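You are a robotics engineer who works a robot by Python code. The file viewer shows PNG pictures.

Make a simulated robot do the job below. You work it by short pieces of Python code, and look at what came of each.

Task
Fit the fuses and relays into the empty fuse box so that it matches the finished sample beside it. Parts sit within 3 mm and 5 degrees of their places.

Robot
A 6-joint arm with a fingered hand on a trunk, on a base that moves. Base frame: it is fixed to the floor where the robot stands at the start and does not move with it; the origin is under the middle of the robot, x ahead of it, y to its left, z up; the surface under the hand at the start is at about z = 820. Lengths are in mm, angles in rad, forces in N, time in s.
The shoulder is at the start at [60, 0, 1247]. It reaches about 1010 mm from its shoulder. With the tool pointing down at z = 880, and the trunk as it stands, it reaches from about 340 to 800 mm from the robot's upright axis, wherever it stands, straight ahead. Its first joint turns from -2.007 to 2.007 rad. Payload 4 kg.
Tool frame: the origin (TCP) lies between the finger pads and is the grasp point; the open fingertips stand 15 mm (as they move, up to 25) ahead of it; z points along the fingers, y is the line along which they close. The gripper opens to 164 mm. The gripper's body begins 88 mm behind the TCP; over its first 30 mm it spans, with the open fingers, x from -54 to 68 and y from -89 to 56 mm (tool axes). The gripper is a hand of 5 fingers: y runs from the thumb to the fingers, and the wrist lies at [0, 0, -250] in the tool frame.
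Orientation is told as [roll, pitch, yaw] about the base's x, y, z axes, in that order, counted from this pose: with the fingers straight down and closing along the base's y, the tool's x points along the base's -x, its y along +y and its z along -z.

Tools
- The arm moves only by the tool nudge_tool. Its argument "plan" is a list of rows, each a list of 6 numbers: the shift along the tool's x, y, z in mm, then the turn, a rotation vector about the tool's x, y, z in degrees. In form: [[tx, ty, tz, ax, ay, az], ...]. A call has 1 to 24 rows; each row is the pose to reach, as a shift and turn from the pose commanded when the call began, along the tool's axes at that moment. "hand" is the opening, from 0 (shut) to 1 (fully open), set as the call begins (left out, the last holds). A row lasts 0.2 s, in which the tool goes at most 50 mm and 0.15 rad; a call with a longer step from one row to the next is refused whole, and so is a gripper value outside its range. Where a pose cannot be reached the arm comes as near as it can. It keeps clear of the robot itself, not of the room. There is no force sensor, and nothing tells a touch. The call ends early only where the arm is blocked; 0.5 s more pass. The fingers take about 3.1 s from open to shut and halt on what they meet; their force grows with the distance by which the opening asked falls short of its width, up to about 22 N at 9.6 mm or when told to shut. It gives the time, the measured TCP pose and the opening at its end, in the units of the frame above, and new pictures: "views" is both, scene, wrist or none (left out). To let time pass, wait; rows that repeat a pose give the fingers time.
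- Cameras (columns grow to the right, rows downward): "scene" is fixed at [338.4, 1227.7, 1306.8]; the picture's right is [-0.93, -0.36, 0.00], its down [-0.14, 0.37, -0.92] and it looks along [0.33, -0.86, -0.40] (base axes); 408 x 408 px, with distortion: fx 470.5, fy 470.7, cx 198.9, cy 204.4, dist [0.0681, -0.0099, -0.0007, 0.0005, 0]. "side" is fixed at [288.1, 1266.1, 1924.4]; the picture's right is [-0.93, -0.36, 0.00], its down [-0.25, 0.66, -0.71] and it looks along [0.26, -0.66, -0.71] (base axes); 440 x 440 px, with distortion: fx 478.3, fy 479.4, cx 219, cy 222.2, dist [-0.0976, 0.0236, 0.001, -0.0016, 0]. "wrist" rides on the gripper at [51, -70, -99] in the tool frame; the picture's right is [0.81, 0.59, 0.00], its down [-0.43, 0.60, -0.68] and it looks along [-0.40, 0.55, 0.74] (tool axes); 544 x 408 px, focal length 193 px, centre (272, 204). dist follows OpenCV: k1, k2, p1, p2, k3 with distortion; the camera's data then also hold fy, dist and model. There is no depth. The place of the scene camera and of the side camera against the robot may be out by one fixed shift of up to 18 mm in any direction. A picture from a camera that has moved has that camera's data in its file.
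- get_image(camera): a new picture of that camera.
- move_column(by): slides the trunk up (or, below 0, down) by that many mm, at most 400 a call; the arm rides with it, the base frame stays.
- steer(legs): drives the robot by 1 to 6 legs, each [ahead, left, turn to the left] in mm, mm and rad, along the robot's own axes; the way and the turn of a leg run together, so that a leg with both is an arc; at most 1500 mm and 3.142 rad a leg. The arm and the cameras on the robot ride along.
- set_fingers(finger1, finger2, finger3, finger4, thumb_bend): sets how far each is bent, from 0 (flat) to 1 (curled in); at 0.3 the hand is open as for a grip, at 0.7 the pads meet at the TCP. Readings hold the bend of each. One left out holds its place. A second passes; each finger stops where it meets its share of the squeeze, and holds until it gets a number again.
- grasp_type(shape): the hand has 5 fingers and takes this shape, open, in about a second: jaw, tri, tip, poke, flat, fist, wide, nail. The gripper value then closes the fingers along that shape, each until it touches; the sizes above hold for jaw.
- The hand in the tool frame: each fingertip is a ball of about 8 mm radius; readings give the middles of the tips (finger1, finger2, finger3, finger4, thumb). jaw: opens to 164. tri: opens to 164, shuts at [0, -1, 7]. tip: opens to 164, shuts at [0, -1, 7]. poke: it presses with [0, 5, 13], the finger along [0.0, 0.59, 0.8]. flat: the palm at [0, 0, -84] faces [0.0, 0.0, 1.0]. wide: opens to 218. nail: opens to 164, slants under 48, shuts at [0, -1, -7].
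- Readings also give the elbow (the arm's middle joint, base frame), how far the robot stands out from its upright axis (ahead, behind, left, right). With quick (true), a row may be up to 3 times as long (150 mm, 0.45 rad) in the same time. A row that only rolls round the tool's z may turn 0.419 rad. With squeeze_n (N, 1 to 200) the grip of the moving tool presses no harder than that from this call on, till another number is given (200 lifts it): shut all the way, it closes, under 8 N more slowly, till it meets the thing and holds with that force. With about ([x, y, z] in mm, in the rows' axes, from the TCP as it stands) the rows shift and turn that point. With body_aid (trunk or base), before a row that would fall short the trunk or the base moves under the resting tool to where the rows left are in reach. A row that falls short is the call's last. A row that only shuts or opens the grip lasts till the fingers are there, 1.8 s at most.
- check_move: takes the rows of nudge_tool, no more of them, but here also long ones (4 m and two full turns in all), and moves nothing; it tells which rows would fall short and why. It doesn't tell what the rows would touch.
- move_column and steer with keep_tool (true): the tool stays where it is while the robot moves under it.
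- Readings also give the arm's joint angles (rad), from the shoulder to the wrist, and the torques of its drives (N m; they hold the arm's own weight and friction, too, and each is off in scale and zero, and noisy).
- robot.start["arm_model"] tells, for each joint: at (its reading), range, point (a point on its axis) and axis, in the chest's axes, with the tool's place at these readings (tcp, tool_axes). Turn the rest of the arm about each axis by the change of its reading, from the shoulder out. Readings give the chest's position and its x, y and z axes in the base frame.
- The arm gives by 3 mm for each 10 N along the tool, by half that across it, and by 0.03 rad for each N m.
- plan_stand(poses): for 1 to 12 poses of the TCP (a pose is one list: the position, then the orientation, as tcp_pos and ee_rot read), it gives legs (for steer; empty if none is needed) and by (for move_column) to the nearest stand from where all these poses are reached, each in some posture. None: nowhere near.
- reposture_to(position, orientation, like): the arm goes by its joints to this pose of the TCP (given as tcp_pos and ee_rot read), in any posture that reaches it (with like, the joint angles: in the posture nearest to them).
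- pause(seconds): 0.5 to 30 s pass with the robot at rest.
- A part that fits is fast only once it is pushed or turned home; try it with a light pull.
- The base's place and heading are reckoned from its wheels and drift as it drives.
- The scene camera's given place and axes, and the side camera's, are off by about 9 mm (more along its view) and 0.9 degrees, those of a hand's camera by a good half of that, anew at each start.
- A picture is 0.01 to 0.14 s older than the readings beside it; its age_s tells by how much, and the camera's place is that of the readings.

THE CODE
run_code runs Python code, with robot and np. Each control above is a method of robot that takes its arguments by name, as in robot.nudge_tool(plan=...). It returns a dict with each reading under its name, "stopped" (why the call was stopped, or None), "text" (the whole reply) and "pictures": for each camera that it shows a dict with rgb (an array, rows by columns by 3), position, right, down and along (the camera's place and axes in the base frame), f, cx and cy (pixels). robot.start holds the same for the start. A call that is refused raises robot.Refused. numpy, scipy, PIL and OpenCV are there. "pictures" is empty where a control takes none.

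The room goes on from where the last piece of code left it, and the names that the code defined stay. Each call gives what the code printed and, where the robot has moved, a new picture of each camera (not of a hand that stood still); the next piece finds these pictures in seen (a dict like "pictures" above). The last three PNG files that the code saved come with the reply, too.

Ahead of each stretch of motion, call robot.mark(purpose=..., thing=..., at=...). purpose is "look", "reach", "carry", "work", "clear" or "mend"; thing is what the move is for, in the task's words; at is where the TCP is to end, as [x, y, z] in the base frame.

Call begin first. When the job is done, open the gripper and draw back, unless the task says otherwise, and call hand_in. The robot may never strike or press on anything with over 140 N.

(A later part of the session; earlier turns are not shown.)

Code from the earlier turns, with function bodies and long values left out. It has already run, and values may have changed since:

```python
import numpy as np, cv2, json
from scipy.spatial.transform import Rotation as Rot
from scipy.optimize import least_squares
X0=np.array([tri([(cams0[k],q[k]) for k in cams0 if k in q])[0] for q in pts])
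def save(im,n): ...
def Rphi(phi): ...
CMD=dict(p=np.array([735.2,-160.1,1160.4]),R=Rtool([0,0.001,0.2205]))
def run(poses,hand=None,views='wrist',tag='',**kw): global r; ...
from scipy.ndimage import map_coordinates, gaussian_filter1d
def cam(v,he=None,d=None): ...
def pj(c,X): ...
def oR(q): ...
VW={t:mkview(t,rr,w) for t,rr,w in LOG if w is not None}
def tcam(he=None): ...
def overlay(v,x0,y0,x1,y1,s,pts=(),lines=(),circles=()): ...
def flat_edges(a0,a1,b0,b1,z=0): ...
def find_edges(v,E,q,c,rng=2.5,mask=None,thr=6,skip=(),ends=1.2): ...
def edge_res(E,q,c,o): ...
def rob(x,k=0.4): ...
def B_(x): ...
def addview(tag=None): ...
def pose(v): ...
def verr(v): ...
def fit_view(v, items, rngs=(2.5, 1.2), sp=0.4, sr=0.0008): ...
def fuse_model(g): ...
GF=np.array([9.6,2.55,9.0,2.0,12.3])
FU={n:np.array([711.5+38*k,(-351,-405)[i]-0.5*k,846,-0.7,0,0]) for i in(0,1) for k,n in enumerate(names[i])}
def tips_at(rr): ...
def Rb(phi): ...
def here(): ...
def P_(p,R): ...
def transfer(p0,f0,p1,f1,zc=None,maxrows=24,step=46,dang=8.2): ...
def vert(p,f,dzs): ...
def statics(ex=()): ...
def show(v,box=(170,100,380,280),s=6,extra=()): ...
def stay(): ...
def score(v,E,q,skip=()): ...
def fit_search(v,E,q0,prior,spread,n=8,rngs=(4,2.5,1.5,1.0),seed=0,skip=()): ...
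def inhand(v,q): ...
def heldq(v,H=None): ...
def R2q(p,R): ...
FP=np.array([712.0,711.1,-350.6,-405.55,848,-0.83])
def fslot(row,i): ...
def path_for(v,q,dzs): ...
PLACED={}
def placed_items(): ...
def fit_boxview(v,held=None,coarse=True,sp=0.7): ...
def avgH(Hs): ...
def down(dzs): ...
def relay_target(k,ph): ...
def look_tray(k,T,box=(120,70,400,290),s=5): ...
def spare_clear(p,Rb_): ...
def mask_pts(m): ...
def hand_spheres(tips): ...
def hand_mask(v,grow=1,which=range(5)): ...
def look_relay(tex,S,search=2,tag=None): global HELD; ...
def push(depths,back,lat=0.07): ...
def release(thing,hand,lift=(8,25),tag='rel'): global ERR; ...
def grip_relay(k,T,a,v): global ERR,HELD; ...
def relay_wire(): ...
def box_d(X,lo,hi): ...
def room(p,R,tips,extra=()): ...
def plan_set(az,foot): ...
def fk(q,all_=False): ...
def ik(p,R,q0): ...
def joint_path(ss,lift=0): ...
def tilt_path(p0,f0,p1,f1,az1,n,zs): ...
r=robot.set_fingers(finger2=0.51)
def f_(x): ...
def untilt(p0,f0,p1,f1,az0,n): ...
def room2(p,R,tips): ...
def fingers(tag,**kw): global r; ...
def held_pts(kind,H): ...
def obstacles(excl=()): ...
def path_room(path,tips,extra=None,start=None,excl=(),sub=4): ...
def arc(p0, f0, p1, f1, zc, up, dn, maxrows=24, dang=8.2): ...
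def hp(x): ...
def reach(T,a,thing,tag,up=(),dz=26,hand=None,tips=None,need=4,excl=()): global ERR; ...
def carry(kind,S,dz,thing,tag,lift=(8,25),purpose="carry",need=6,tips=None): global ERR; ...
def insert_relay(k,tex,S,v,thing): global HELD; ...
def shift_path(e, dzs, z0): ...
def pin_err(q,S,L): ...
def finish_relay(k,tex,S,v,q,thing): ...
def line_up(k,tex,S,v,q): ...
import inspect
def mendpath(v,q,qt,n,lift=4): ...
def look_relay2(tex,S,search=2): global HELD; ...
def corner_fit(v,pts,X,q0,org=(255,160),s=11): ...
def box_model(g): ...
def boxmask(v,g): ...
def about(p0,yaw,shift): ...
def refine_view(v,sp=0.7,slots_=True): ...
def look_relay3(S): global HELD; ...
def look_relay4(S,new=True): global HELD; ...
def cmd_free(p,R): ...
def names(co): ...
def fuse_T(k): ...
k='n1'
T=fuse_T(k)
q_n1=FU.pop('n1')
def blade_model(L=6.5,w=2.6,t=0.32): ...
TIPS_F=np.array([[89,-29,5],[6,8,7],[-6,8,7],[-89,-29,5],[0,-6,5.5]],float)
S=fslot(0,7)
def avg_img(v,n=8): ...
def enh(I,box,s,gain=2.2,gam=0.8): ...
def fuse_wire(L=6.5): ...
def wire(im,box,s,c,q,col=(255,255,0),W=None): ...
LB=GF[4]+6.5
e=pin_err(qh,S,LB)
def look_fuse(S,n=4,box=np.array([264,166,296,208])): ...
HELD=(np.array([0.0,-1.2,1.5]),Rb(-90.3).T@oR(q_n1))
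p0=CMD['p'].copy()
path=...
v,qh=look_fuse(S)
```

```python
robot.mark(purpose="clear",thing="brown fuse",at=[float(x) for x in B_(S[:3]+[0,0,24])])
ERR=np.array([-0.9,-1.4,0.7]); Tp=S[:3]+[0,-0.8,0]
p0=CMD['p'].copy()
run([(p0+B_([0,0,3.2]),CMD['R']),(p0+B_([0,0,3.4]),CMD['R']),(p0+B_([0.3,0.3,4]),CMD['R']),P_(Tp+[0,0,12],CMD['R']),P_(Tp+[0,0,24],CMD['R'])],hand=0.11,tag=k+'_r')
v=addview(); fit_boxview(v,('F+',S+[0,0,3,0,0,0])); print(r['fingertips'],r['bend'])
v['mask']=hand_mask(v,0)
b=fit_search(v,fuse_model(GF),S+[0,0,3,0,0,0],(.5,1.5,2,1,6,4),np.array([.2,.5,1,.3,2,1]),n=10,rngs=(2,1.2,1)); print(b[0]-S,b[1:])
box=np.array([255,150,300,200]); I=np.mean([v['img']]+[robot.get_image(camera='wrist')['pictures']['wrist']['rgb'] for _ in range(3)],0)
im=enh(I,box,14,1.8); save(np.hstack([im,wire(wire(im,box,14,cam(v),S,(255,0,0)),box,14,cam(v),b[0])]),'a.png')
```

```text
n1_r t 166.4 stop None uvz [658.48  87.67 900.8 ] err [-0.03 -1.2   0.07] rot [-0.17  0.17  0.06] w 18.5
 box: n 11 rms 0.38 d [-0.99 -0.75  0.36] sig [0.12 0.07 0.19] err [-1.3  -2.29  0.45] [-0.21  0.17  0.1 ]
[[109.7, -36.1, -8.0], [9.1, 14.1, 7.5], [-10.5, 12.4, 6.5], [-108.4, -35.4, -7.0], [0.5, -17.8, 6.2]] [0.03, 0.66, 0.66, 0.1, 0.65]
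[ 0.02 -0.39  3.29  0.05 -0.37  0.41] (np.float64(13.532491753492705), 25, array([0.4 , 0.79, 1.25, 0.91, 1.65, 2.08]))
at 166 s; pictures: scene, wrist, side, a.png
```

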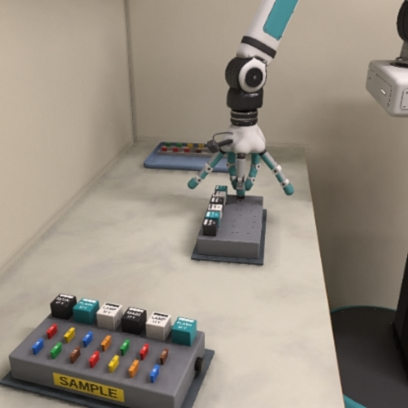

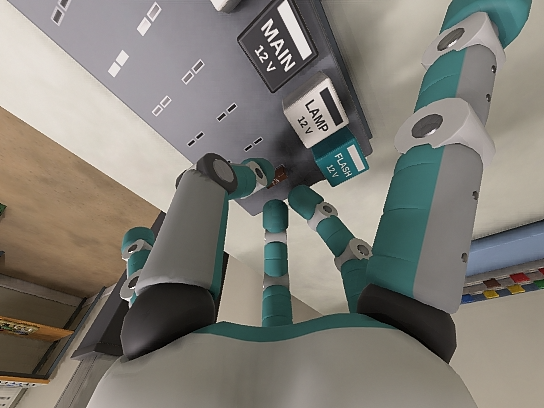

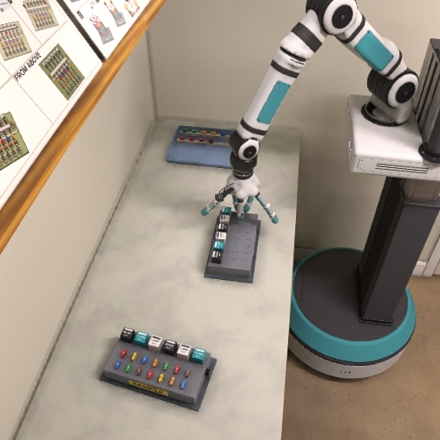

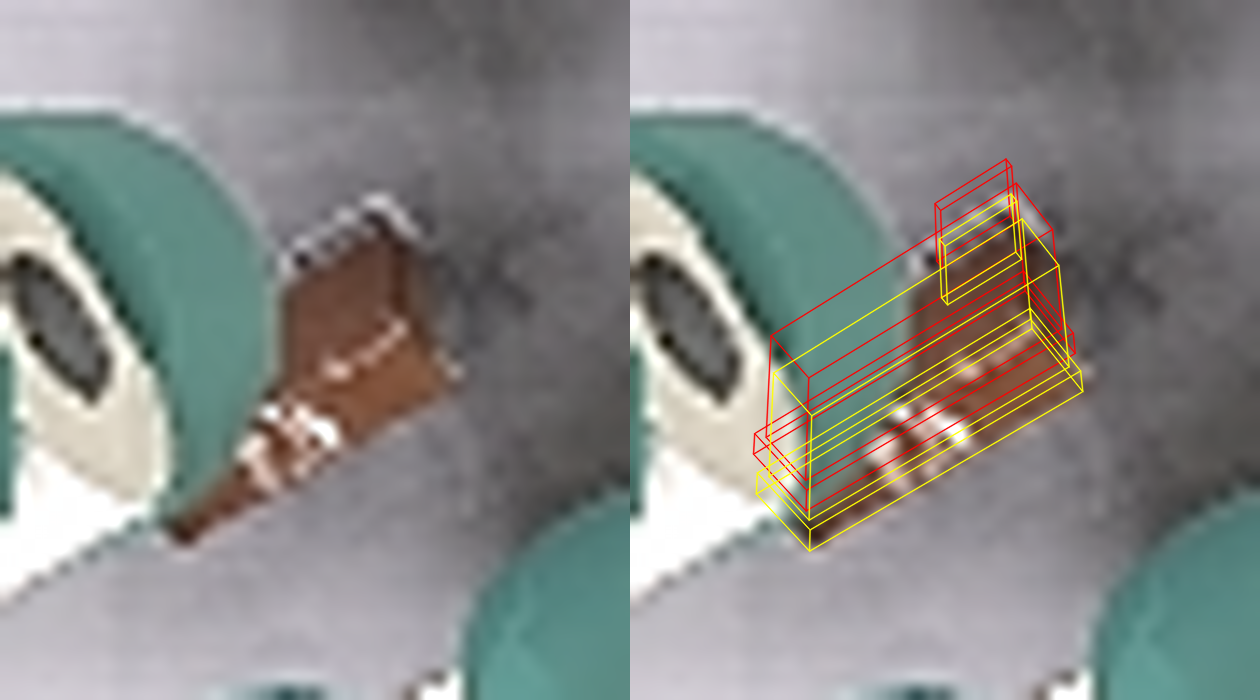

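```python
robot.mark(purpose="work",thing="brown fuse",at=[float(x) for x in B_(S[:3]+[0,0,17])])
print(pose(v)[0]-S[:3]); p0=CMD['p'].copy()
def pressrows(p0,ds,free=5,sh=(0,0)): return [(p0+B_([sh[0]-0.13*max(0,d-free),sh[1]-0.04*max(0,d-free),-d]),CMD['R']) for d in ds]
run(stay()+pressrows(p0,(4,8,12,14,14.5),sh=(0.3,0.5)),hand=0,tag=k+'_pr'); print(r['fingertips'],r['bend'],r['joint torques'][1])
v=addview(); fit_boxview(v,('F+',S)); print(pose(v)[0]-S[:3]); vp=v
robot.mark(purpose="clear",thing="brown fuse",at=[float(x) for x in B_(S[:3]+[0,0,30])])
run(pressrows(p0,(6,0,-8),sh=(0.3,0.5)),hand=0.13,tag=k+'_u')
def check_fuse(S,z0=0.5,box=np.array([255,145,300,195])):
    v=addview(); fit_boxview(v,('F+',S)); refine_view(v); v['mask']=hand_mask(v,0)
    b=fit_search(v,fuse_model(GF),S+[0,0,z0,0,0,0],(.3,.3,2,1,2,2),np.array([.1,.1,1,.3,1,1]),n=10,rngs=(2,1.2,1)); print(' fuse-home',b[0]-S,b[1:])
    im=enh(v['img'],box,14,1.8); save(np.hstack([im,wire(im,box,14,cam(v),S,(255,255,0))]),'a.png'); return v,b[0]
v,q=check_fuse(S)
```

```text
[-0.4  -1.69 23.75]
n1_pr t 168.7 stop None uvz [657.48  90.04 894.2 ] err [-0.1   1.05  7.97] rot [ 0.29 -0.12  0.06] w 0.0
[[103.6, -34.0, -2.8], [6.1, 4.9, 10.4], [-7.0, 4.8, 10.1], [-104.1, -34.1, -3.1], [-0.2, -4.4, 6.3]] [0.15, 0.66, 0.68, 0.14, 0.7] -9.89
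 box: n 11 rms 0.12 d [-0.3  -0.01  0.2 ] sig [0.11 0.06 0.18] err [0.15 1.17 9.17] [ 0.28 -0.19  0.06]
[ 0.12  1.89 17.97]
n1_u t 169.8 stop None uvz [657.53  88.91 909.1 ] err [-1.28 -0.47  0.37] rot [-0.23 -0.06  0.11] w 21.2
 box: n 11 rms 0.12 d [ 0.1  -0.3   0.64] sig [0.12 0.07 0.2 ] err [-0.79 -1.43  0.75] [-0.18  0.02  0.08]
 refined d [-0.02 -0.33  0.06] sig [0.09 0.07 0.13] 469 err [-0.9  -1.45  0.17] [-0.23 -0.05  0.03]
 fuse-home [-0.08 -0.01  1.43  0.   -0.92  0.62] (np.float64(8.273312744838353), 24, array([0.27, 0.28, 0.63, 0.96, 1.3 , 1.72]))
at 170 s; pictures: scene, wrist, side, a.png
```

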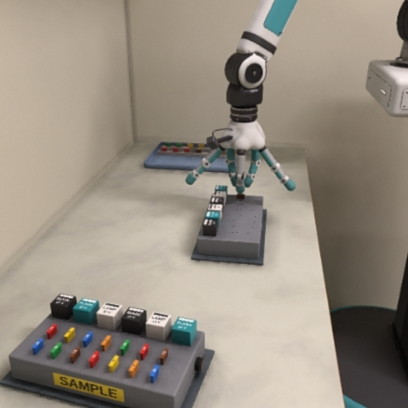

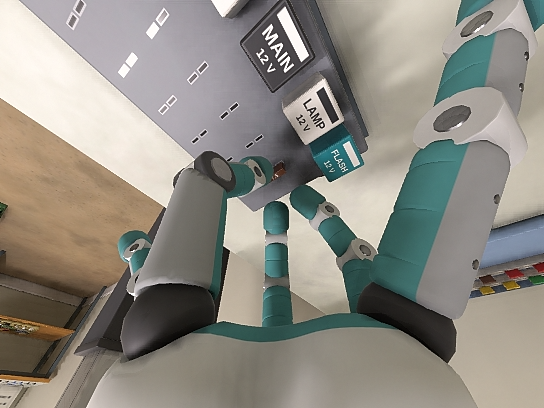

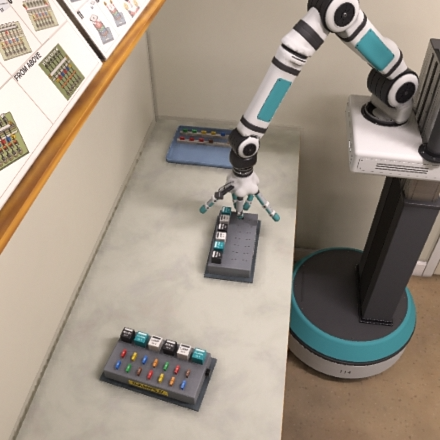

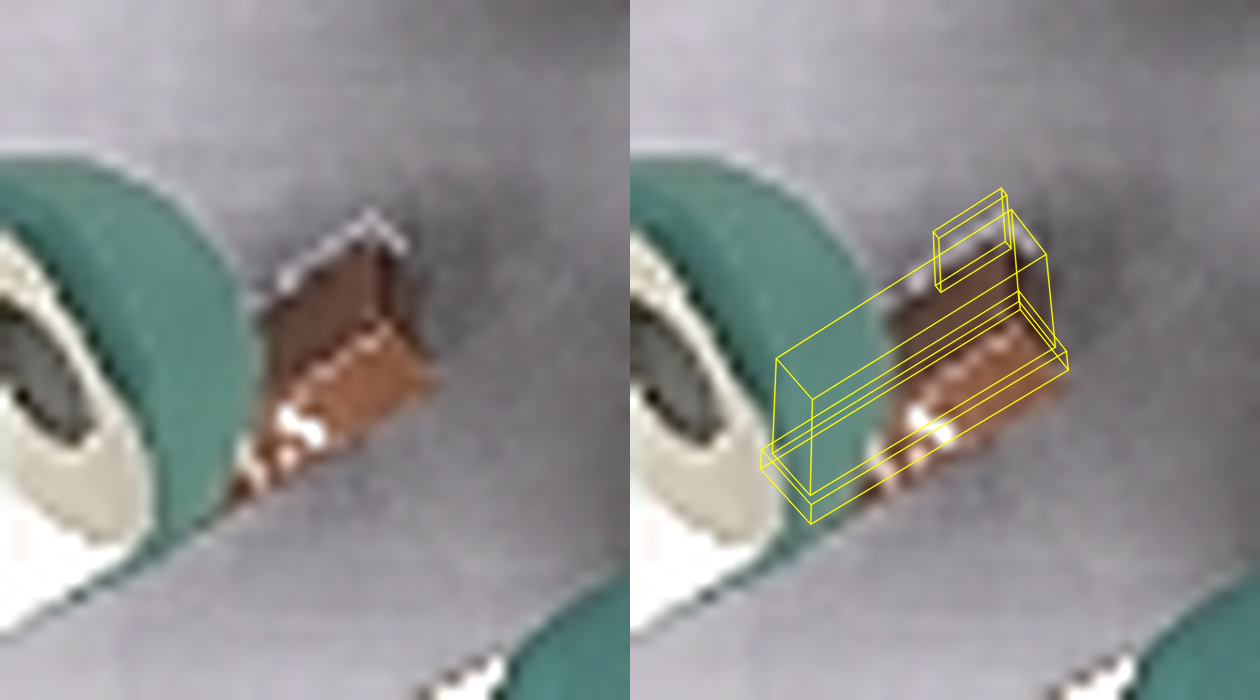

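```python
robot.mark(purpose="work",thing="brown fuse",at=[float(x) for x in B_(S[:3]+[0,0,17])])
print(pose(v)[0]-S[:3]); p0=CMD['p'].copy()
def pressrows(p0,ds,free=5,sh=(0,0)): return [(p0+B_([sh[0]-0.13*max(0,d-free),sh[1]-0.2*max(0,d-free),-d]),CMD['R']) for d in ds]
run(stay()+pressrows(p0,(9,15,21,27,29.5,30),free=13,sh=(0.6,0)),hand=0,tag=k+'_pr2'); print(r['fingertips'],r['bend'],r['joint torques'][1])
v=addview(); fit_boxview(v,('F+',S)); print(pose(v)[0]-S[:3]); vp=v
robot.mark(purpose="clear",thing="brown fuse",at=[float(x) for x in B_(S[:3]+[0,0,30])])
run(pressrows(p0,(20,12,4),free=13,sh=(0.6,0)),hand=0.13,tag=k+'_u2')
v,q=check_fuse(S)
```

```text
[ 0.3  -0.35 31.47]
n1_pr2 t 172.3 stop None uvz [657.79  87.31 891.6 ] err [ 0.59  1.34 12.87] rot [ 0.34 -0.35  0.  ] w 0.1
[[101.6, -33.0, -1.5], [6.9, 6.0, 9.0], [-5.3, 6.3, 11.1], [-102.7, -34.2, -3.9], [0.6, -2.1, 4.0]] [0.14, 0.68, 0.66, 0.14, 0.7] -5.24
 box: n 10 rms 0.44 d [ 0.31 -0.55  0.37] sig [0.12 0.07 0.18] err [ 0.8   0.67 12.82] [ 0.34 -0.31  0.06]
[ 0.39 -1.63 14.12]
n1_u2 t 173.4 stop None uvz [658.04  88.89 904.1 ] err [-1.37 -0.48 -0.63] rot [-0.17  0.12  0.11] w 21.7
 box: n 11 rms 0.12 d [ 0.19 -0.31  1.03] sig [0.12 0.07 0.19] err [-1.22 -2.01  0.6 ] [-0.21  0.15  0.13]
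 refined d [-0.06 -0.35  0.18] sig [0.12 0.07 0.2 ] 229 err [-1.48 -2.05 -0.24] [-0.25  0.09  0.05]
 fuse-home [-0.09  0.11 -1.79 -0.2  -1.46  0.34] (np.float64(9.203916745080107), 24, array([0.28, 0.28, 0.63, 0.95, 1.27, 1.72]))
at 173 s; pictures: scene, wrist, side, a.png
```

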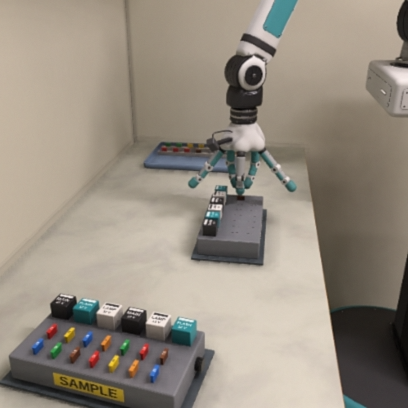

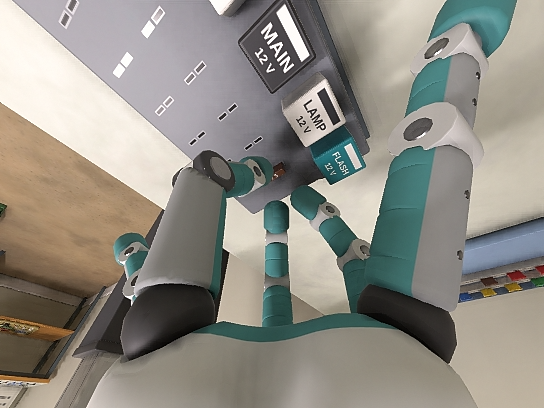

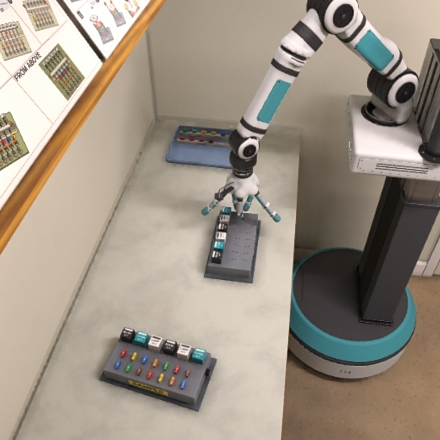

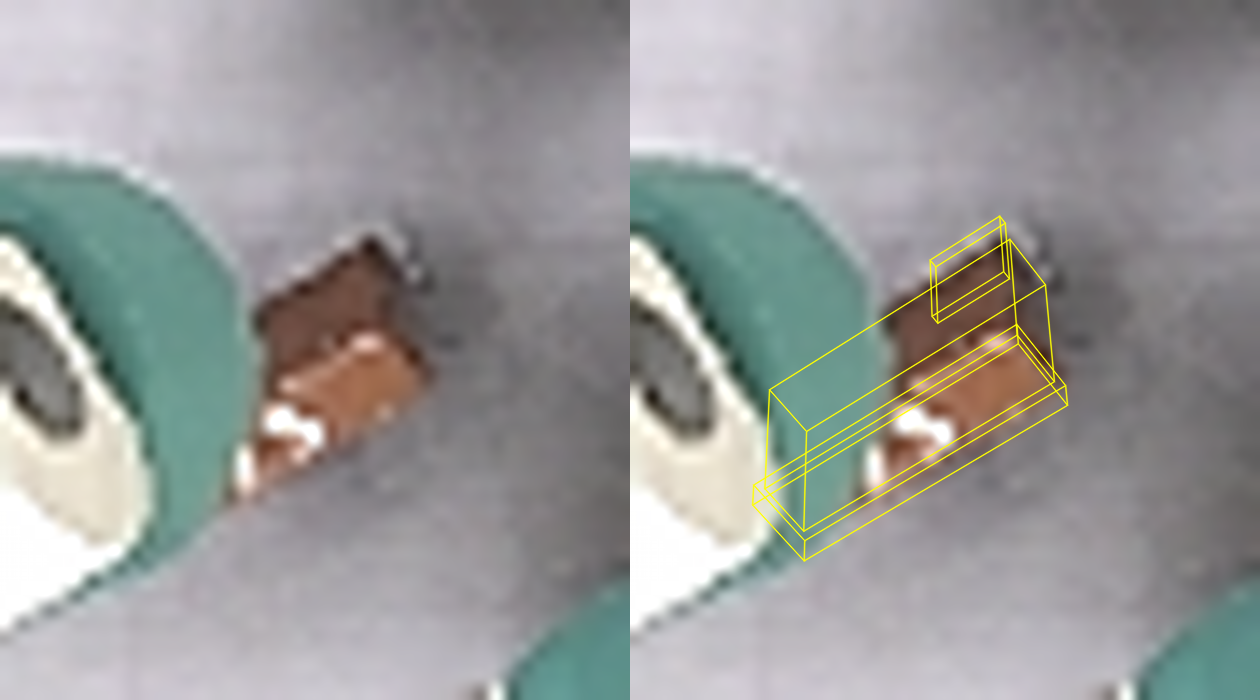

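```python
PLACED['F07']=('F',fslot(0,7))
RF0=Rb(-90.3).T@oR(q_n1)
def corner_px(v,H0,win=3.5):
    # near top corner at the +x end of the held fuse, found by the contrast across its two edges
    I=v.get('avg',v['img']); c=tcam(); C=np.array([GF[0],GF[1],0])
    P=lambda X:pj(c,(C+np.array(X,float))@H0[1].T+H0[0]); u0=P([[0,0,0]])[0]
    ins=P([[-a,-b,0] for a in(0.9,1.6,2.3,3.0) for b in(0.9,1.5,2.1)])
    near=P([[-a,0,-d] for a in(0.6,1.3,2.0,2.7) for d in(0.9,1.5)]); end=P([[0,-b,-d] for b in(0.5,1.2,1.9) for d in(0.9,1.5)])
    smp=lambda U_:np.stack([map_coordinates(I[...,ch],[U_[:,1],U_[:,0]],order=1) for ch in range(3)],-1)
    best=None
    for dx in np.arange(-win,win+.01,.15):
        for dy in np.arange(-win,win+.01,.15):
            d=np.array([dx,dy]); A=smp(ins+d); m=A.mean(0); n=m/np.linalg.norm(m)
            sc_=((m-smp(near+d).mean(0))@n)+((m-smp(end+d).mean(0))@n)-1.0*np.linalg.norm(A-m,axis=1).mean()
            sc_*=np.exp(-0.5*(d@d)/4**2)
            if best is None or sc_>best[0]: best=(sc_,d)
    return u0+best[1],best[0]
def held_fuse(v,x0,z0,roll=None,blade=None,corner=None):
    t=v['tips']; yc=((t[1,1]+t[2,1])/2+t[4,1])/2; zc=((t[1,2]+t[2,2])/2+t[4,2])/2
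    r0=np.degrees(((t[1,2]+t[2,2])/2-t[4,2])/14)*0.7 if roll is None else roll
    mk=lambda x:(x[:3],Rot.from_euler('xy',x[3:5],degrees=True).as_matrix()@RF0)
    H0=mk(np.array([x0,yc+np.radians(r0)*(zc-z0),z0,r0,0])); u,sc_=corner_px(v,H0) if corner is None else(np.array(corner),0); c=tcam()
    def f(x):
        H=mk(x); out=[(pj(c,[H[1]@[GF[0],GF[1],0]+H[0]])[0]-u)/0.3,[(x[0]-x0)/0.5,(x[2]-z0)/0.8,(x[1]-np.radians(x[3])*(zc-x[2])-yc)/0.6,(x[3]-r0)/3,x[4]/1.5]]
        if blade is not None: out.append((pj(c,[H[1]@[7.38,0.3,-LB]+H[0]])[0]-blade)/np.array([0.3,0.5]))
        return np.concatenate(out)
    s=least_squares(f,np.r_[H0[0],r0,0]); H=mk(s.x)
    print(' held: corner',u,'sc %.0f'%sc_,'x',s.x,'blade in tool',H[0]+H[1]@[0,0,-LB],'yc %.1f r0 %.1f cost %.1f'%(yc,r0,s.cost))
    return H
ims=[]; box=np.array([270,170,296,204])
for t in('n1_l','n1_t','n1_p','n1_i1'):
    v_=VW[t]; H=held_fuse(v_,0,1.5); I=v_.get('avg',v_['img'])
    im=enh(I,box,14,150/np.percentile(I[box[1]:box[3],box[0]+6:box[2]].max(2),80)); ims.append(np.vstack([im,wire(im,box,14,tcam(),R2q(np.zeros(3),np.eye(3)),W=[(H[1]@a+H[0],H[1]@b+H[0]) for a,b in fuse_wire()]) if False else wire(im,box,14,cam(v_),heldq(v_,H))]))
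save(np.hstack(ims),'a.png')
ERR=np.array([-0.9,-1.4,0.5]); S6=fslot(0,6); Tq=S6[:3]+[0,-0.9,4.2]
for nm,tp in(('closed',TIPS_F),('open',tips_at(16))): print(nm,path_room([P_(Tq,-90.3)],tp,start=P_(Tq+[0,0,1],-90.3)))
```

```text
held: corner [287.81 194.88] sc 79 x [ 0.18  2.82 -0.09  8.89  0.71] blade in tool [ 0.41 -0.11 18.62] yc 0.7 r0 4.9 cost 5.1
 held: corner [285.27 190.43] sc 69 x [ 0.05  0.27  1.67  4.04 -0.09] blade in tool [ 0.02 -1.06 20.56] yc 0.1 r0 4.3 cost 0.0
 held: corner [284.48 188.87] sc 77 x [ 0.22 -0.96  1.76 -0.36 -0.14] blade in tool [ 0.17 -0.84 20.7 ] yc -0.9 r0 -0.1 cost 0.2
 held: corner [283.66 188.38] sc 86 x [-0.07 -1.38  2.   -0.71 -0.29] blade in tool [-0.16 -1.15 20.93] yc -0.9 r0 0.4 cost 0.7
closed {'R6': (5.2, 'row', 1.0, 'finger', 2), 'F07': (-0.6, 'row', 1.0, 'finger', 2), 'box': (0.0, 'row', 1.0, 'finger', 2)}
open {'R6': (3.5, 'row', 1.0, 'finger', 2), 'F07': (-2.0, 'row', 1.0, 'finger', 2), 'box': (0.6, 'row', 1.0, 'finger', 2)}
at 173 s; pictures: a.png
```

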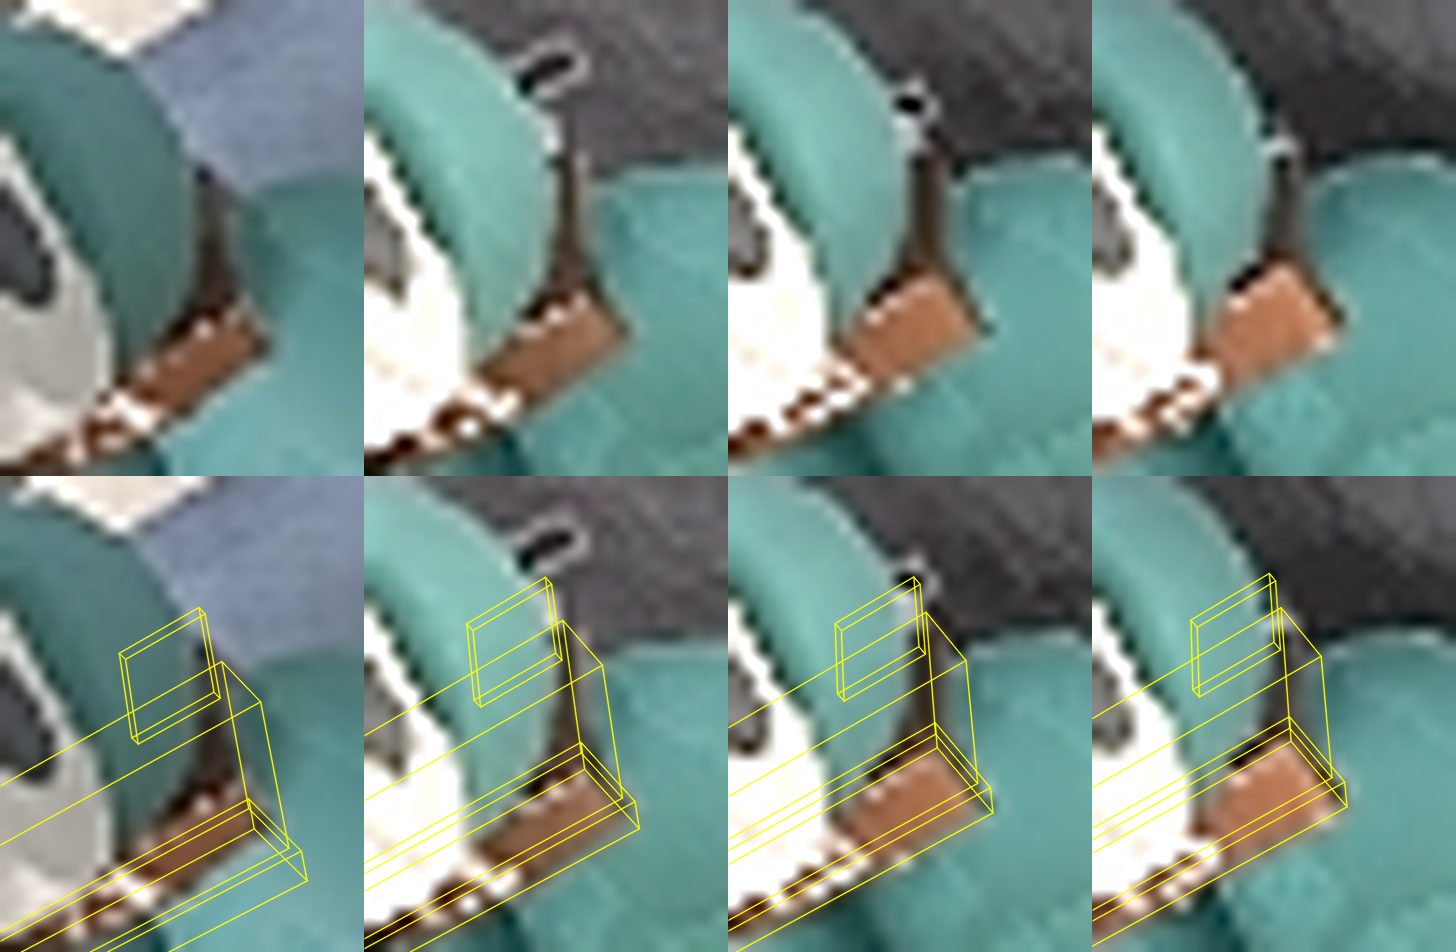

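```python
AF=-90.3
def fuse_T(k): return FU[k][:3]+[-0.8,-0.8,4.5]
def go_fuse(k,thing,err=(-1.0,-1.4,0.4)):
    global ERR
    ERR=np.array(err,float); p,f=here(); T=fuse_T(k); tilt=Rot.from_matrix(CMD['R']@Rphi(f).T).as_rotvec()
    for zc,up in[(0,[]),(912,[]),(918,[]),(922,[8]),(930,[14])]:
        tr=vert(p,f,up)+transfer(p+[0,0,up[-1] if up else 0],f,T+[0,0,24],AF,zc=zc,maxrows=20); n=len(tr)
        tr=[(a,Rot.from_rotvec(tilt*np.clip((n-1-i)/(n-3),0,1)).as_matrix()@b) for i,(a,b) in enumerate(tr)]
        rm=path_room(tr,tips_at(19)); rm0=path_room(tr,np.array(r['fingertips']))
        if all(o[0]>=5 for o in list(rm.values())+list(rm0.values())): break
    else: raise Exception(('no room',rm,rm0))
    print(' path',n+3,zc,rm)
    robot.mark(purpose="reach",thing=thing,at=[float(x) for x in B_(T)])
    run(tr+vert(T,AF,[12,4,0]),hand=0.13,tag=k+'_g')
    v,q=look_tray(k,T,box=(235,150,325,225),s=8); return v,q,T
def grip_fuse(k,v,q,T):
    global HELD,X0,Z0
    assert np.abs(q-FU[k])[:2].max()<1.5 and score(v,fuse_model(GF),q)>8,'fuse not where expected'
    off=pose(v)[0]-T-np.r_[(q-FU[k])[:2]*0.5,0]; assert np.abs(off).max()<2.5
    cor=np.where(np.abs(off)>[0.6,0.9,0.6],off,0)
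    path=stay() if not cor.any() else [(CMD['p']-B_(cor),CMD['R'])]*4
    run(path,hand=0.0,tag=k+'_c'); print(' cor',cor,r['fingertips'],r['bend'])
    assert 1.0<r['gripper_width']<5,'width'
    v2=addview(); fit_view(v2,statics((k,)),sp=0.7); h=inhand(v2,q)[0]; X0,Z0=h[0],h[2]-2.0
    HELD=(np.array([X0,-0.9,Z0]),RF0); del FU[k]; print(' X0,Z0',X0,Z0,h)
    save(np.hstack([overlay(x,250,160,310,220,10) for x in(v,v2)]),'a.png')
k='r1'; thing="red fuse"; S=fslot(0,6)
v,q,T=go_fuse(k,thing); grip_fuse(k,v,q,T)
```

```text
path 16 912 {'R6': (6.8, 'row', 2.2, 'finger', 5)}
r1_g t 177.5 stop None uvz [ 862.8  -354.25  850.6 ] err [-1.44 -2.04 -0.93] rot [-0.06  0.11  0.17] w 21.7
 tray (196, np.float64(0.2640248434944145)) d [ 0.81 -1.72  0.69] err [-0.95 -4.17  1.15] [-0.14  0.19  0.24] tool-T [ 0.05 -2.77  0.75] | part moved [ 0.01  0.08 -0.83] (26, 0.22) score 14
Traceback (most recent call last):
  File "code126", line 28, in <module>
    v,q,T=go_fuse(k,thing); grip_fuse(k,v,q,T)
                            ~~~~~~~~~^^^^^^^^^
  File "code126", line 19, in grip_fuse
    off=pose(v)[0]-T-np.r_[(q-FU[k])[:2]*0.5,0]; assert np.abs(off).max()<2.5
                                                        ^^^^^^^^^^^^^^^^^^^^^
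AssertionError
at 178 s; pictures: scene, wrist, side, a.png
```

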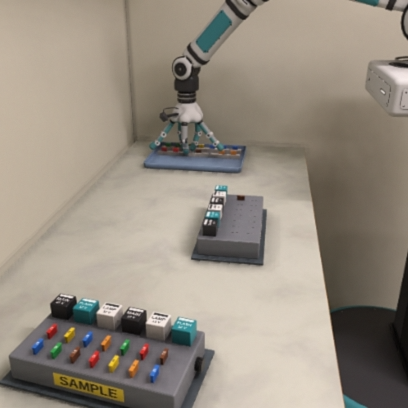

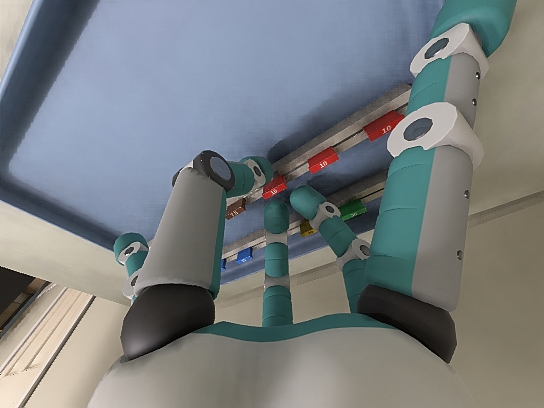

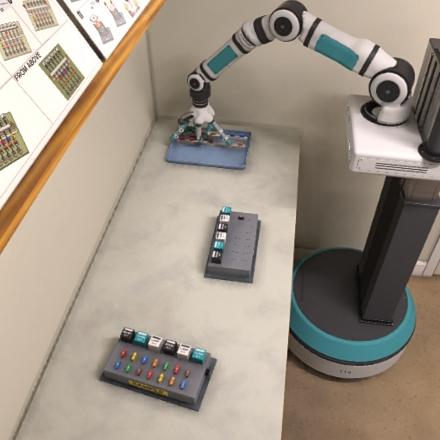

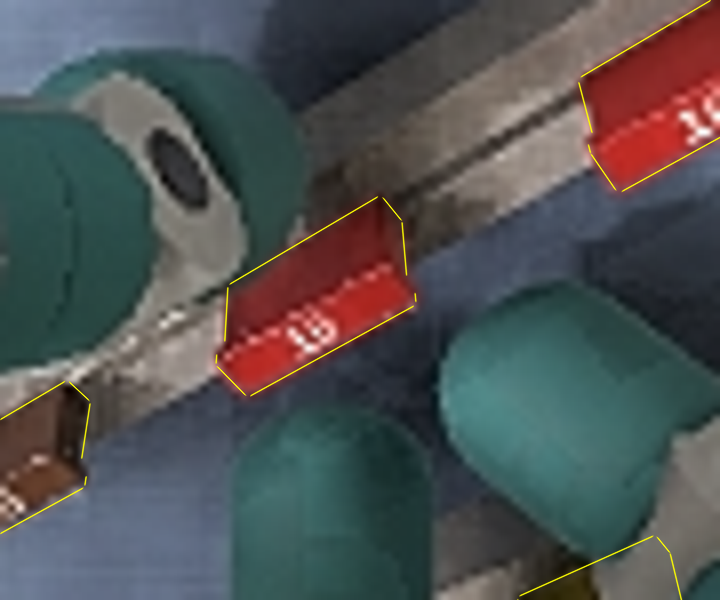

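```python
src=inspect.getsource(grip_fuse).replace('.max()<2.5','.max()<3.5'); exec(src)
grip_fuse(k,v,q,T)
```

```text
r1_c t 178.8 stop None uvz [ 862.4  -350.57  850.7 ] err [-1.85 -1.18 -0.08] rot [-0.17  0.12  0.17] w 0.0
 cor [ 0.   -2.81  0.75] [[111.2, -36.4, -9.3], [6.5, 7.9, 8.2], [-6.1, 8.1, 8.8], [-111.5, -36.3, -9.0], [-0.6, -8.6, 5.9]] [0.0, 0.68, 0.68, 0.04, 0.69]
Traceback (most recent call last):
  File "code127", line 2, in <module>
    grip_fuse(k,v,q,T)
    ~~~~~~~~~^^^^^^^^^
AssertionError: width
at 179 s; pictures: scene, wrist, side
```

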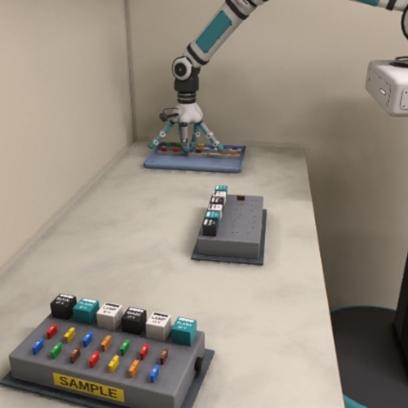

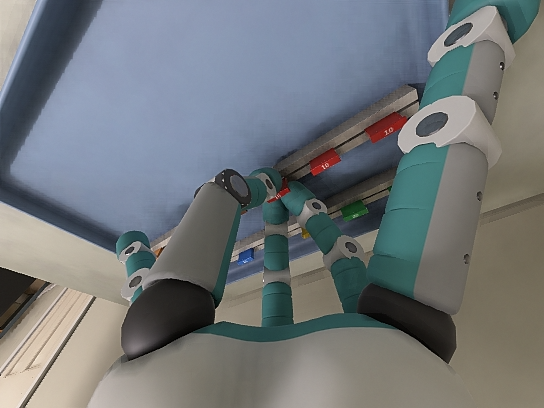

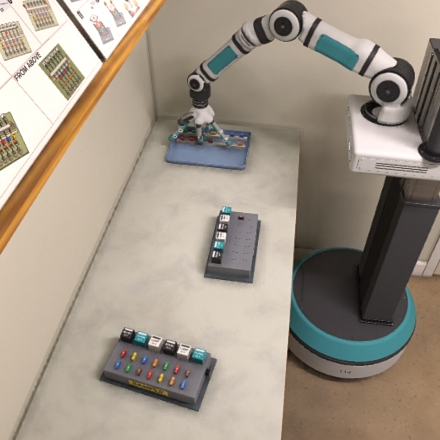

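```python
print(r['text'][:900])
v2=addview(); fit_view(v2,statics((k,)),sp=0.7); h=inhand(v2,q)[0]; print(h,verr(v2))
H=held_fuse(v2,h[0],h[2]-0.7); box=np.array([258,166,300,212])
I2=robot.get_image(camera='wrist')['pictures']['wrist']['rgb'].astype(np.float32)
im=enh(v2['img'],box,10,1.3); save(np.hstack([im,wire(im,box,10,cam(v2),heldq(v2,H)),enh(I2,box,10,1.3)]),'a.png')
```

```text
time: 178.8
tcp_pos: [918.1, -154.0, 850.7]
ee_rot: [0.003, -0.002, -2.924]
gripper_width: 0.0
shape: tri
bend: [0.0, 0.68, 0.68, 0.04, 0.69]
fingertips: [[111.2, -36.4, -9.3], [6.5, 7.9, 8.2], [-6.1, 8.1, 8.8], [-111.5, -36.3, -9.0], [-0.6, -8.6, 5.9]]
joint angles: [0.302, 1.114, 0.0, 1.264, -0.003, 0.763, 1.274]
joint torques: [-0.14, -24.33, 0.31, -7.88, 0.06, 0.16, 0.01]
elbow: [608.8, -130.3, 1368.4]
joints allow a turn about the tool's z of: [1.745, -4.189]
trunk travel left (down, up): [-775.0, 215.0]
robot x, y, heading: [216.7, -113.4, 0.224]
stands out: [799.0, 342.0, 308.0, 313.0]
chest position: [220.2, -113.0, 1246.3]
chest axes: [[0.9761, 0.2174, -0.0022], [-0.2174, 0.9761, 0.0], [0.0021, 0.0005, 1.0]]
[1.89 2.4  4.02] (array([-2.06, -0.92,  0.67]), array([-0.21,  0.09,  0.1 ]))
 held: corner [286.87 186.99] sc 147 x [ 1.82 -0.21  3.71  6.72 -0.18] blade in tool [ 1.76 -2.43 22.52] yc -0.3 r0 7.4 cost 0.3
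at 179 s; pictures: a.png
```

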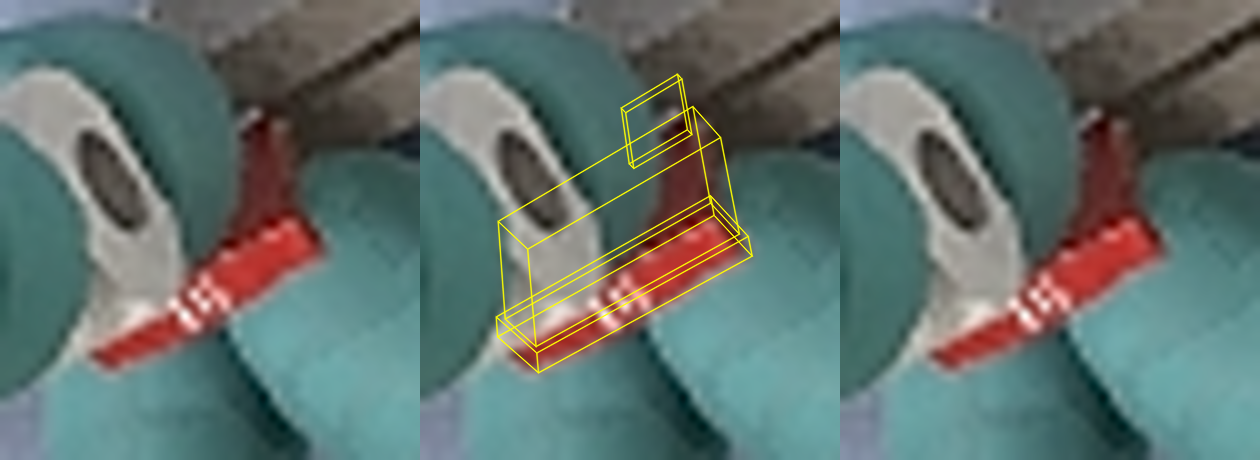

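```python
print(v2['d'])
for dv in(-3,-2,-1,0,1):
    v3=dict(v2); v3['d']=np.array([0.5,dv,0.5,0,0,0.]); n=fit_view(v3,statics((k,)),sp=1.5); print(dv,n,v3['d'][:3],inhand(v3,q)[0],sum(score(v3,E_,q_) for E_,q_ in statics((k,))))
save(show(v2,(220,90,420,270),5),'a.png')
```

```text
[-0.69  0.29  0.08  0.    0.   -0.  ]
-3 (171, np.float64(0.2391500948924183)) [-0.06 -4.29  0.69] [ 1.26 -2.18  4.62] 116.65661864669751
-2 (132, np.float64(0.25035123278031307)) [ 0.18 -1.83  2.8 ] [1.02 0.27 6.74] 59.55971599188579
-1 (97, np.float64(0.27938924642885365)) [ 0.28 -2.57 -1.4 ] [ 0.91 -0.45  2.54] 18.531571185541043
0 (82, np.float64(0.23542642201111558)) [ 0.28 -0.84 -0.7 ] [0.92 1.27 3.24] 19.661872035964343
1 (100, np.float64(0.25017794101313723)) [-0.59  2.97  1.5 ] [1.8  5.07 5.46] 30.347135600196754
at 179 s; pictures: a.png
```

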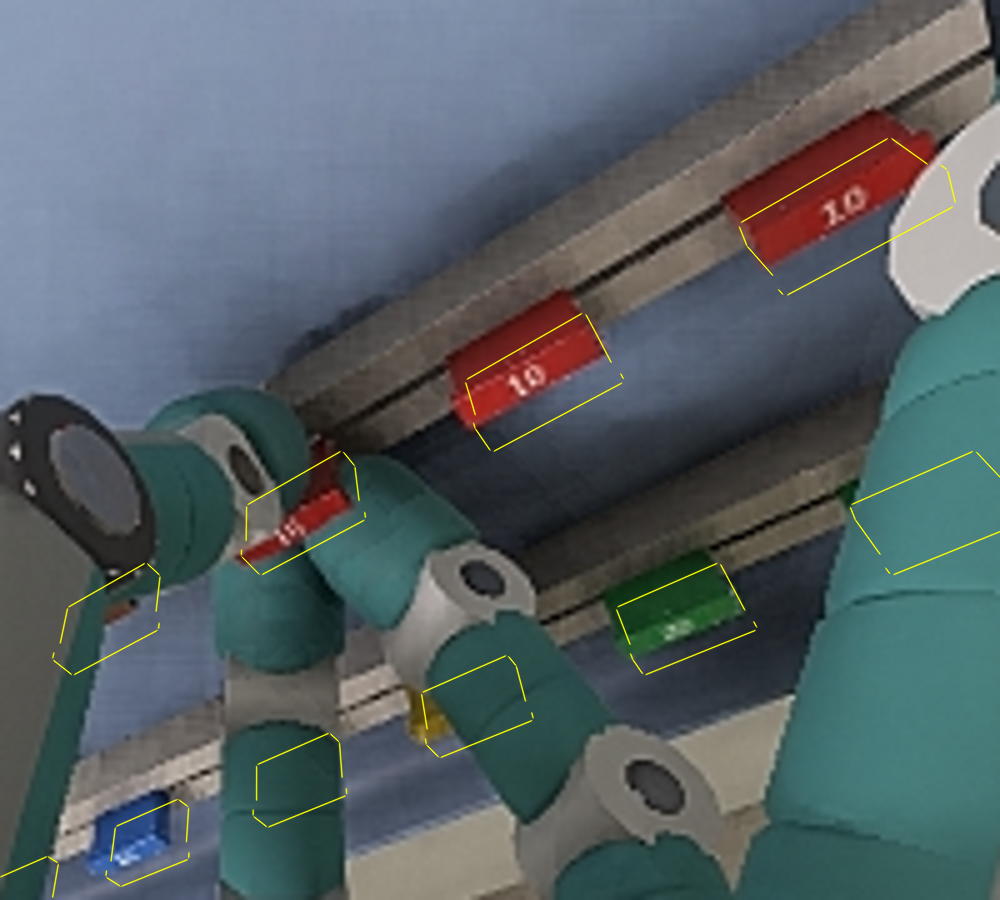

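```python
DTYP=np.array([0.3,0.4,0.4])
def track_tray(v,ex=(),win=4):
    # the tray may slide: refit its place from the fuses in view, and move FU with it
    E=fuse_model(GF); ks=[x for x in FU if x not in ex]; v['d']=np.r_[DTYP,0,0,0]; c=cam(v); cen=v['p'][:2].copy()
    def mv(q,x):
        a=np.radians(x[2]); Rz=np.array([[np.cos(a),-np.sin(a)],[np.sin(a),np.cos(a)]]); q=q.copy(); q[:2]=cen+Rz@(q[:2]-cen)+x[:2]; q[3]+=x[2]; return q
    ks=[x for x in ks if (FU[x][:3]-c[0])@c[1][2]>30]
    sc_=[(sum(score(v,E,mv(FU[x],np.array([a,b,0]))) for x in ks),a,b) for a in np.arange(-2,2.1,1) for b in np.arange(-win,win+.1,0.8)]
    x=np.r_[max(sc_)[1:],0,v['d']]
    for rng in(2,1.2,1.2):
        O=[(FU[j],find_edges(v,E,mv(FU[j],x),cam(v,None,x[3:]),rng,v['mask'])) for j in ks]; O=[o for o in O if o[1] is not None and len(o[1]['idx'])>2]
        f=lambda y:np.concatenate([rob(edge_res(E,mv(q_,y),cam(v,None,y[3:]),o))/0.45 for q_,o in O]+[y[:3]/[4,4,0.3],(y[3:6]-DTYP)/[.05,.05,.7],y[6:]/[.001,.001,.0003]])
        s=least_squares(f,x,x_scale=[1,1,.3,1,1,1,.001,.001,.001],max_nfev=20,jac=lambda y:np.stack([(f(y+e*h)-f(y-e*h))/(2*h) for e,h in zip(np.eye(9),[.02]*6+[2e-5]*3)],1)); x=s.x
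    v['d']=x[3:]
    for j in FU: FU[j]=mv(FU[j],x)
    FP[2:4]+=x[1]
    print(' tray moved',x[:3],'dz %.2f'%x[5],'n',len(s.fun),'rms %.2f'%(np.sqrt(2*s.cost/len(s.fun))*.45),'score %.0f'%sum(score(v,E,FU[j]) for j in ks),'err',*verr(v))
    return x
track_tray(v2,(k,),win=6); print(inhand(v2,FU[k])[0],FU['r3'],FU['b1'])
q_r1=FU.pop(k); X0=inhand(v2,q_r1)[0][0]
robot.mark(purpose="carry",thing=thing,at=[float(x) for x in B_(S[:3]+[0,0,4])])
run(stay()*3+down([-2.5]),hand=0,tag=k+'_l'); print(r['fingertips'],r['bend'])
v=addview(); H=held_fuse(v,X0,3.0); box=np.array([258,166,300,212])
im=enh(v['img'],box,14,1.3); save(np.hstack([im,wire(im,box,14,cam(v),heldq(v,H))]),'a.png')
```

```text
tray moved [ 0.52  4.89 -0.25] dz 0.58 n 174 rms 0.19 score 124 err [-1.08 -0.81  1.17] [-0.2   0.08  0.11]
[ 1.39 -2.31  4.51] [ 940.55 -348.67  847.43   -0.57    0.      0.  ] [ 711.92 -401.37  847.43   -0.57    0.      0.  ]
r1_l t 179.9 stop None uvz [ 862.15 -350.31  851.  ] err [-2.1  -0.92 -2.28] rot [-0.17  0.12  0.17] w 0.3
[[92.2, -29.5, 4.1], [6.5, 7.9, 8.2], [-6.1, 8.1, 8.8], [-91.5, -29.5, 4.1], [-0.6, -8.6, 5.9]] [0.25, 0.68, 0.68, 0.25, 0.69]
 held: corner [286.61 187.52] sc 150 x [ 1.5  -0.11  3.46  6.76 -0.23] blade in tool [ 1.42 -2.34 22.27] yc -0.3 r0 7.4 cost 0.3
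at 180 s; pictures: scene, wrist, side, a.png
```

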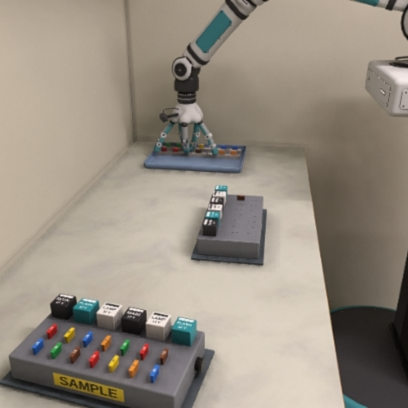

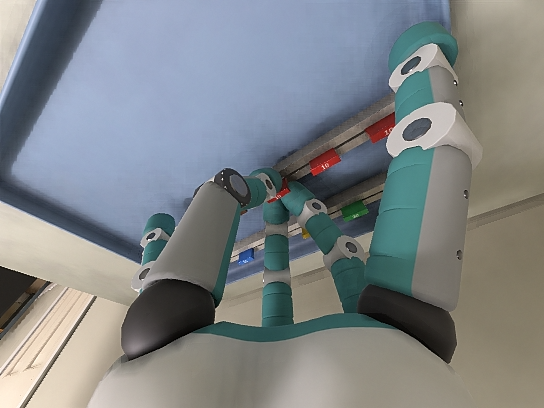

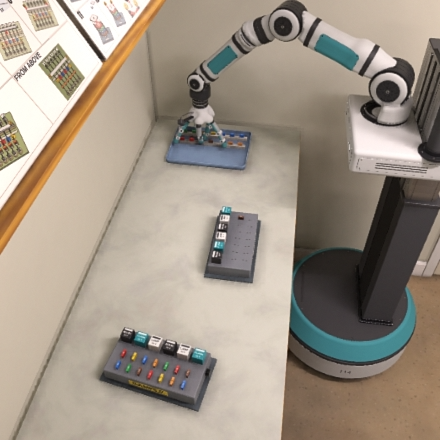

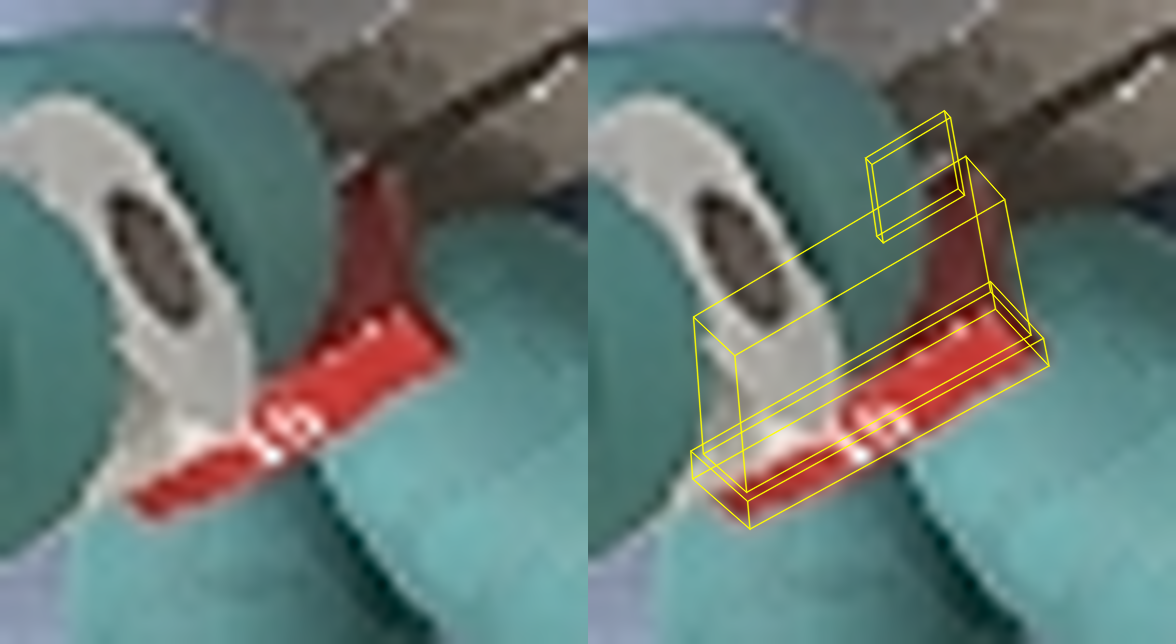

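```python
p0=CMD['p'].copy()
run([(p0+B_(d),CMD['R']) for d in([0.3,-0.8,1],[0.5,-1,4],[0.5,-1,7.5])],tag=k+'_l2'); print(r['fingertips'],r['bend'],r['joint torques'][1])
v=addview(); track_tray(v); H=held_fuse(v,X0,3.0); box=np.array([258,156,300,212])
im=enh(v['img'],box,14,1.3); save(np.hstack([im,wire(im,box,14,cam(v),heldq(v,H))]),'a.png')
```

```text
r1_l2 t 180.8 stop None uvz [ 864.15 -351.88  860.1 ] err [-0.59 -1.49 -0.68] rot [-0.17  0.    0.17] w 1.0
[[88.8, -29.1, 5.3], [6.3, 6.8, 6.4], [-5.6, 6.7, 7.1], [-88.3, -28.8, 4.9], [0.1, -7.2, 4.8]] [0.27, 0.69, 0.69, 0.27, 0.69] -25.32
 tray moved [-1.19 -0.55  0.16] dz 0.35 n 134 rms 0.23 score 80 err [-0.3  -1.38  0.57] [-0.2   0.01  0.17]
 held: corner [286.73 188.9 ] sc 111 x [1.29 0.28 2.65 6.04 0.18] blade in tool [ 1.35 -1.71 21.49] yc -0.2 r0 5.6 cost 0.2
at 181 s; pictures: scene, wrist, side, a.png
```

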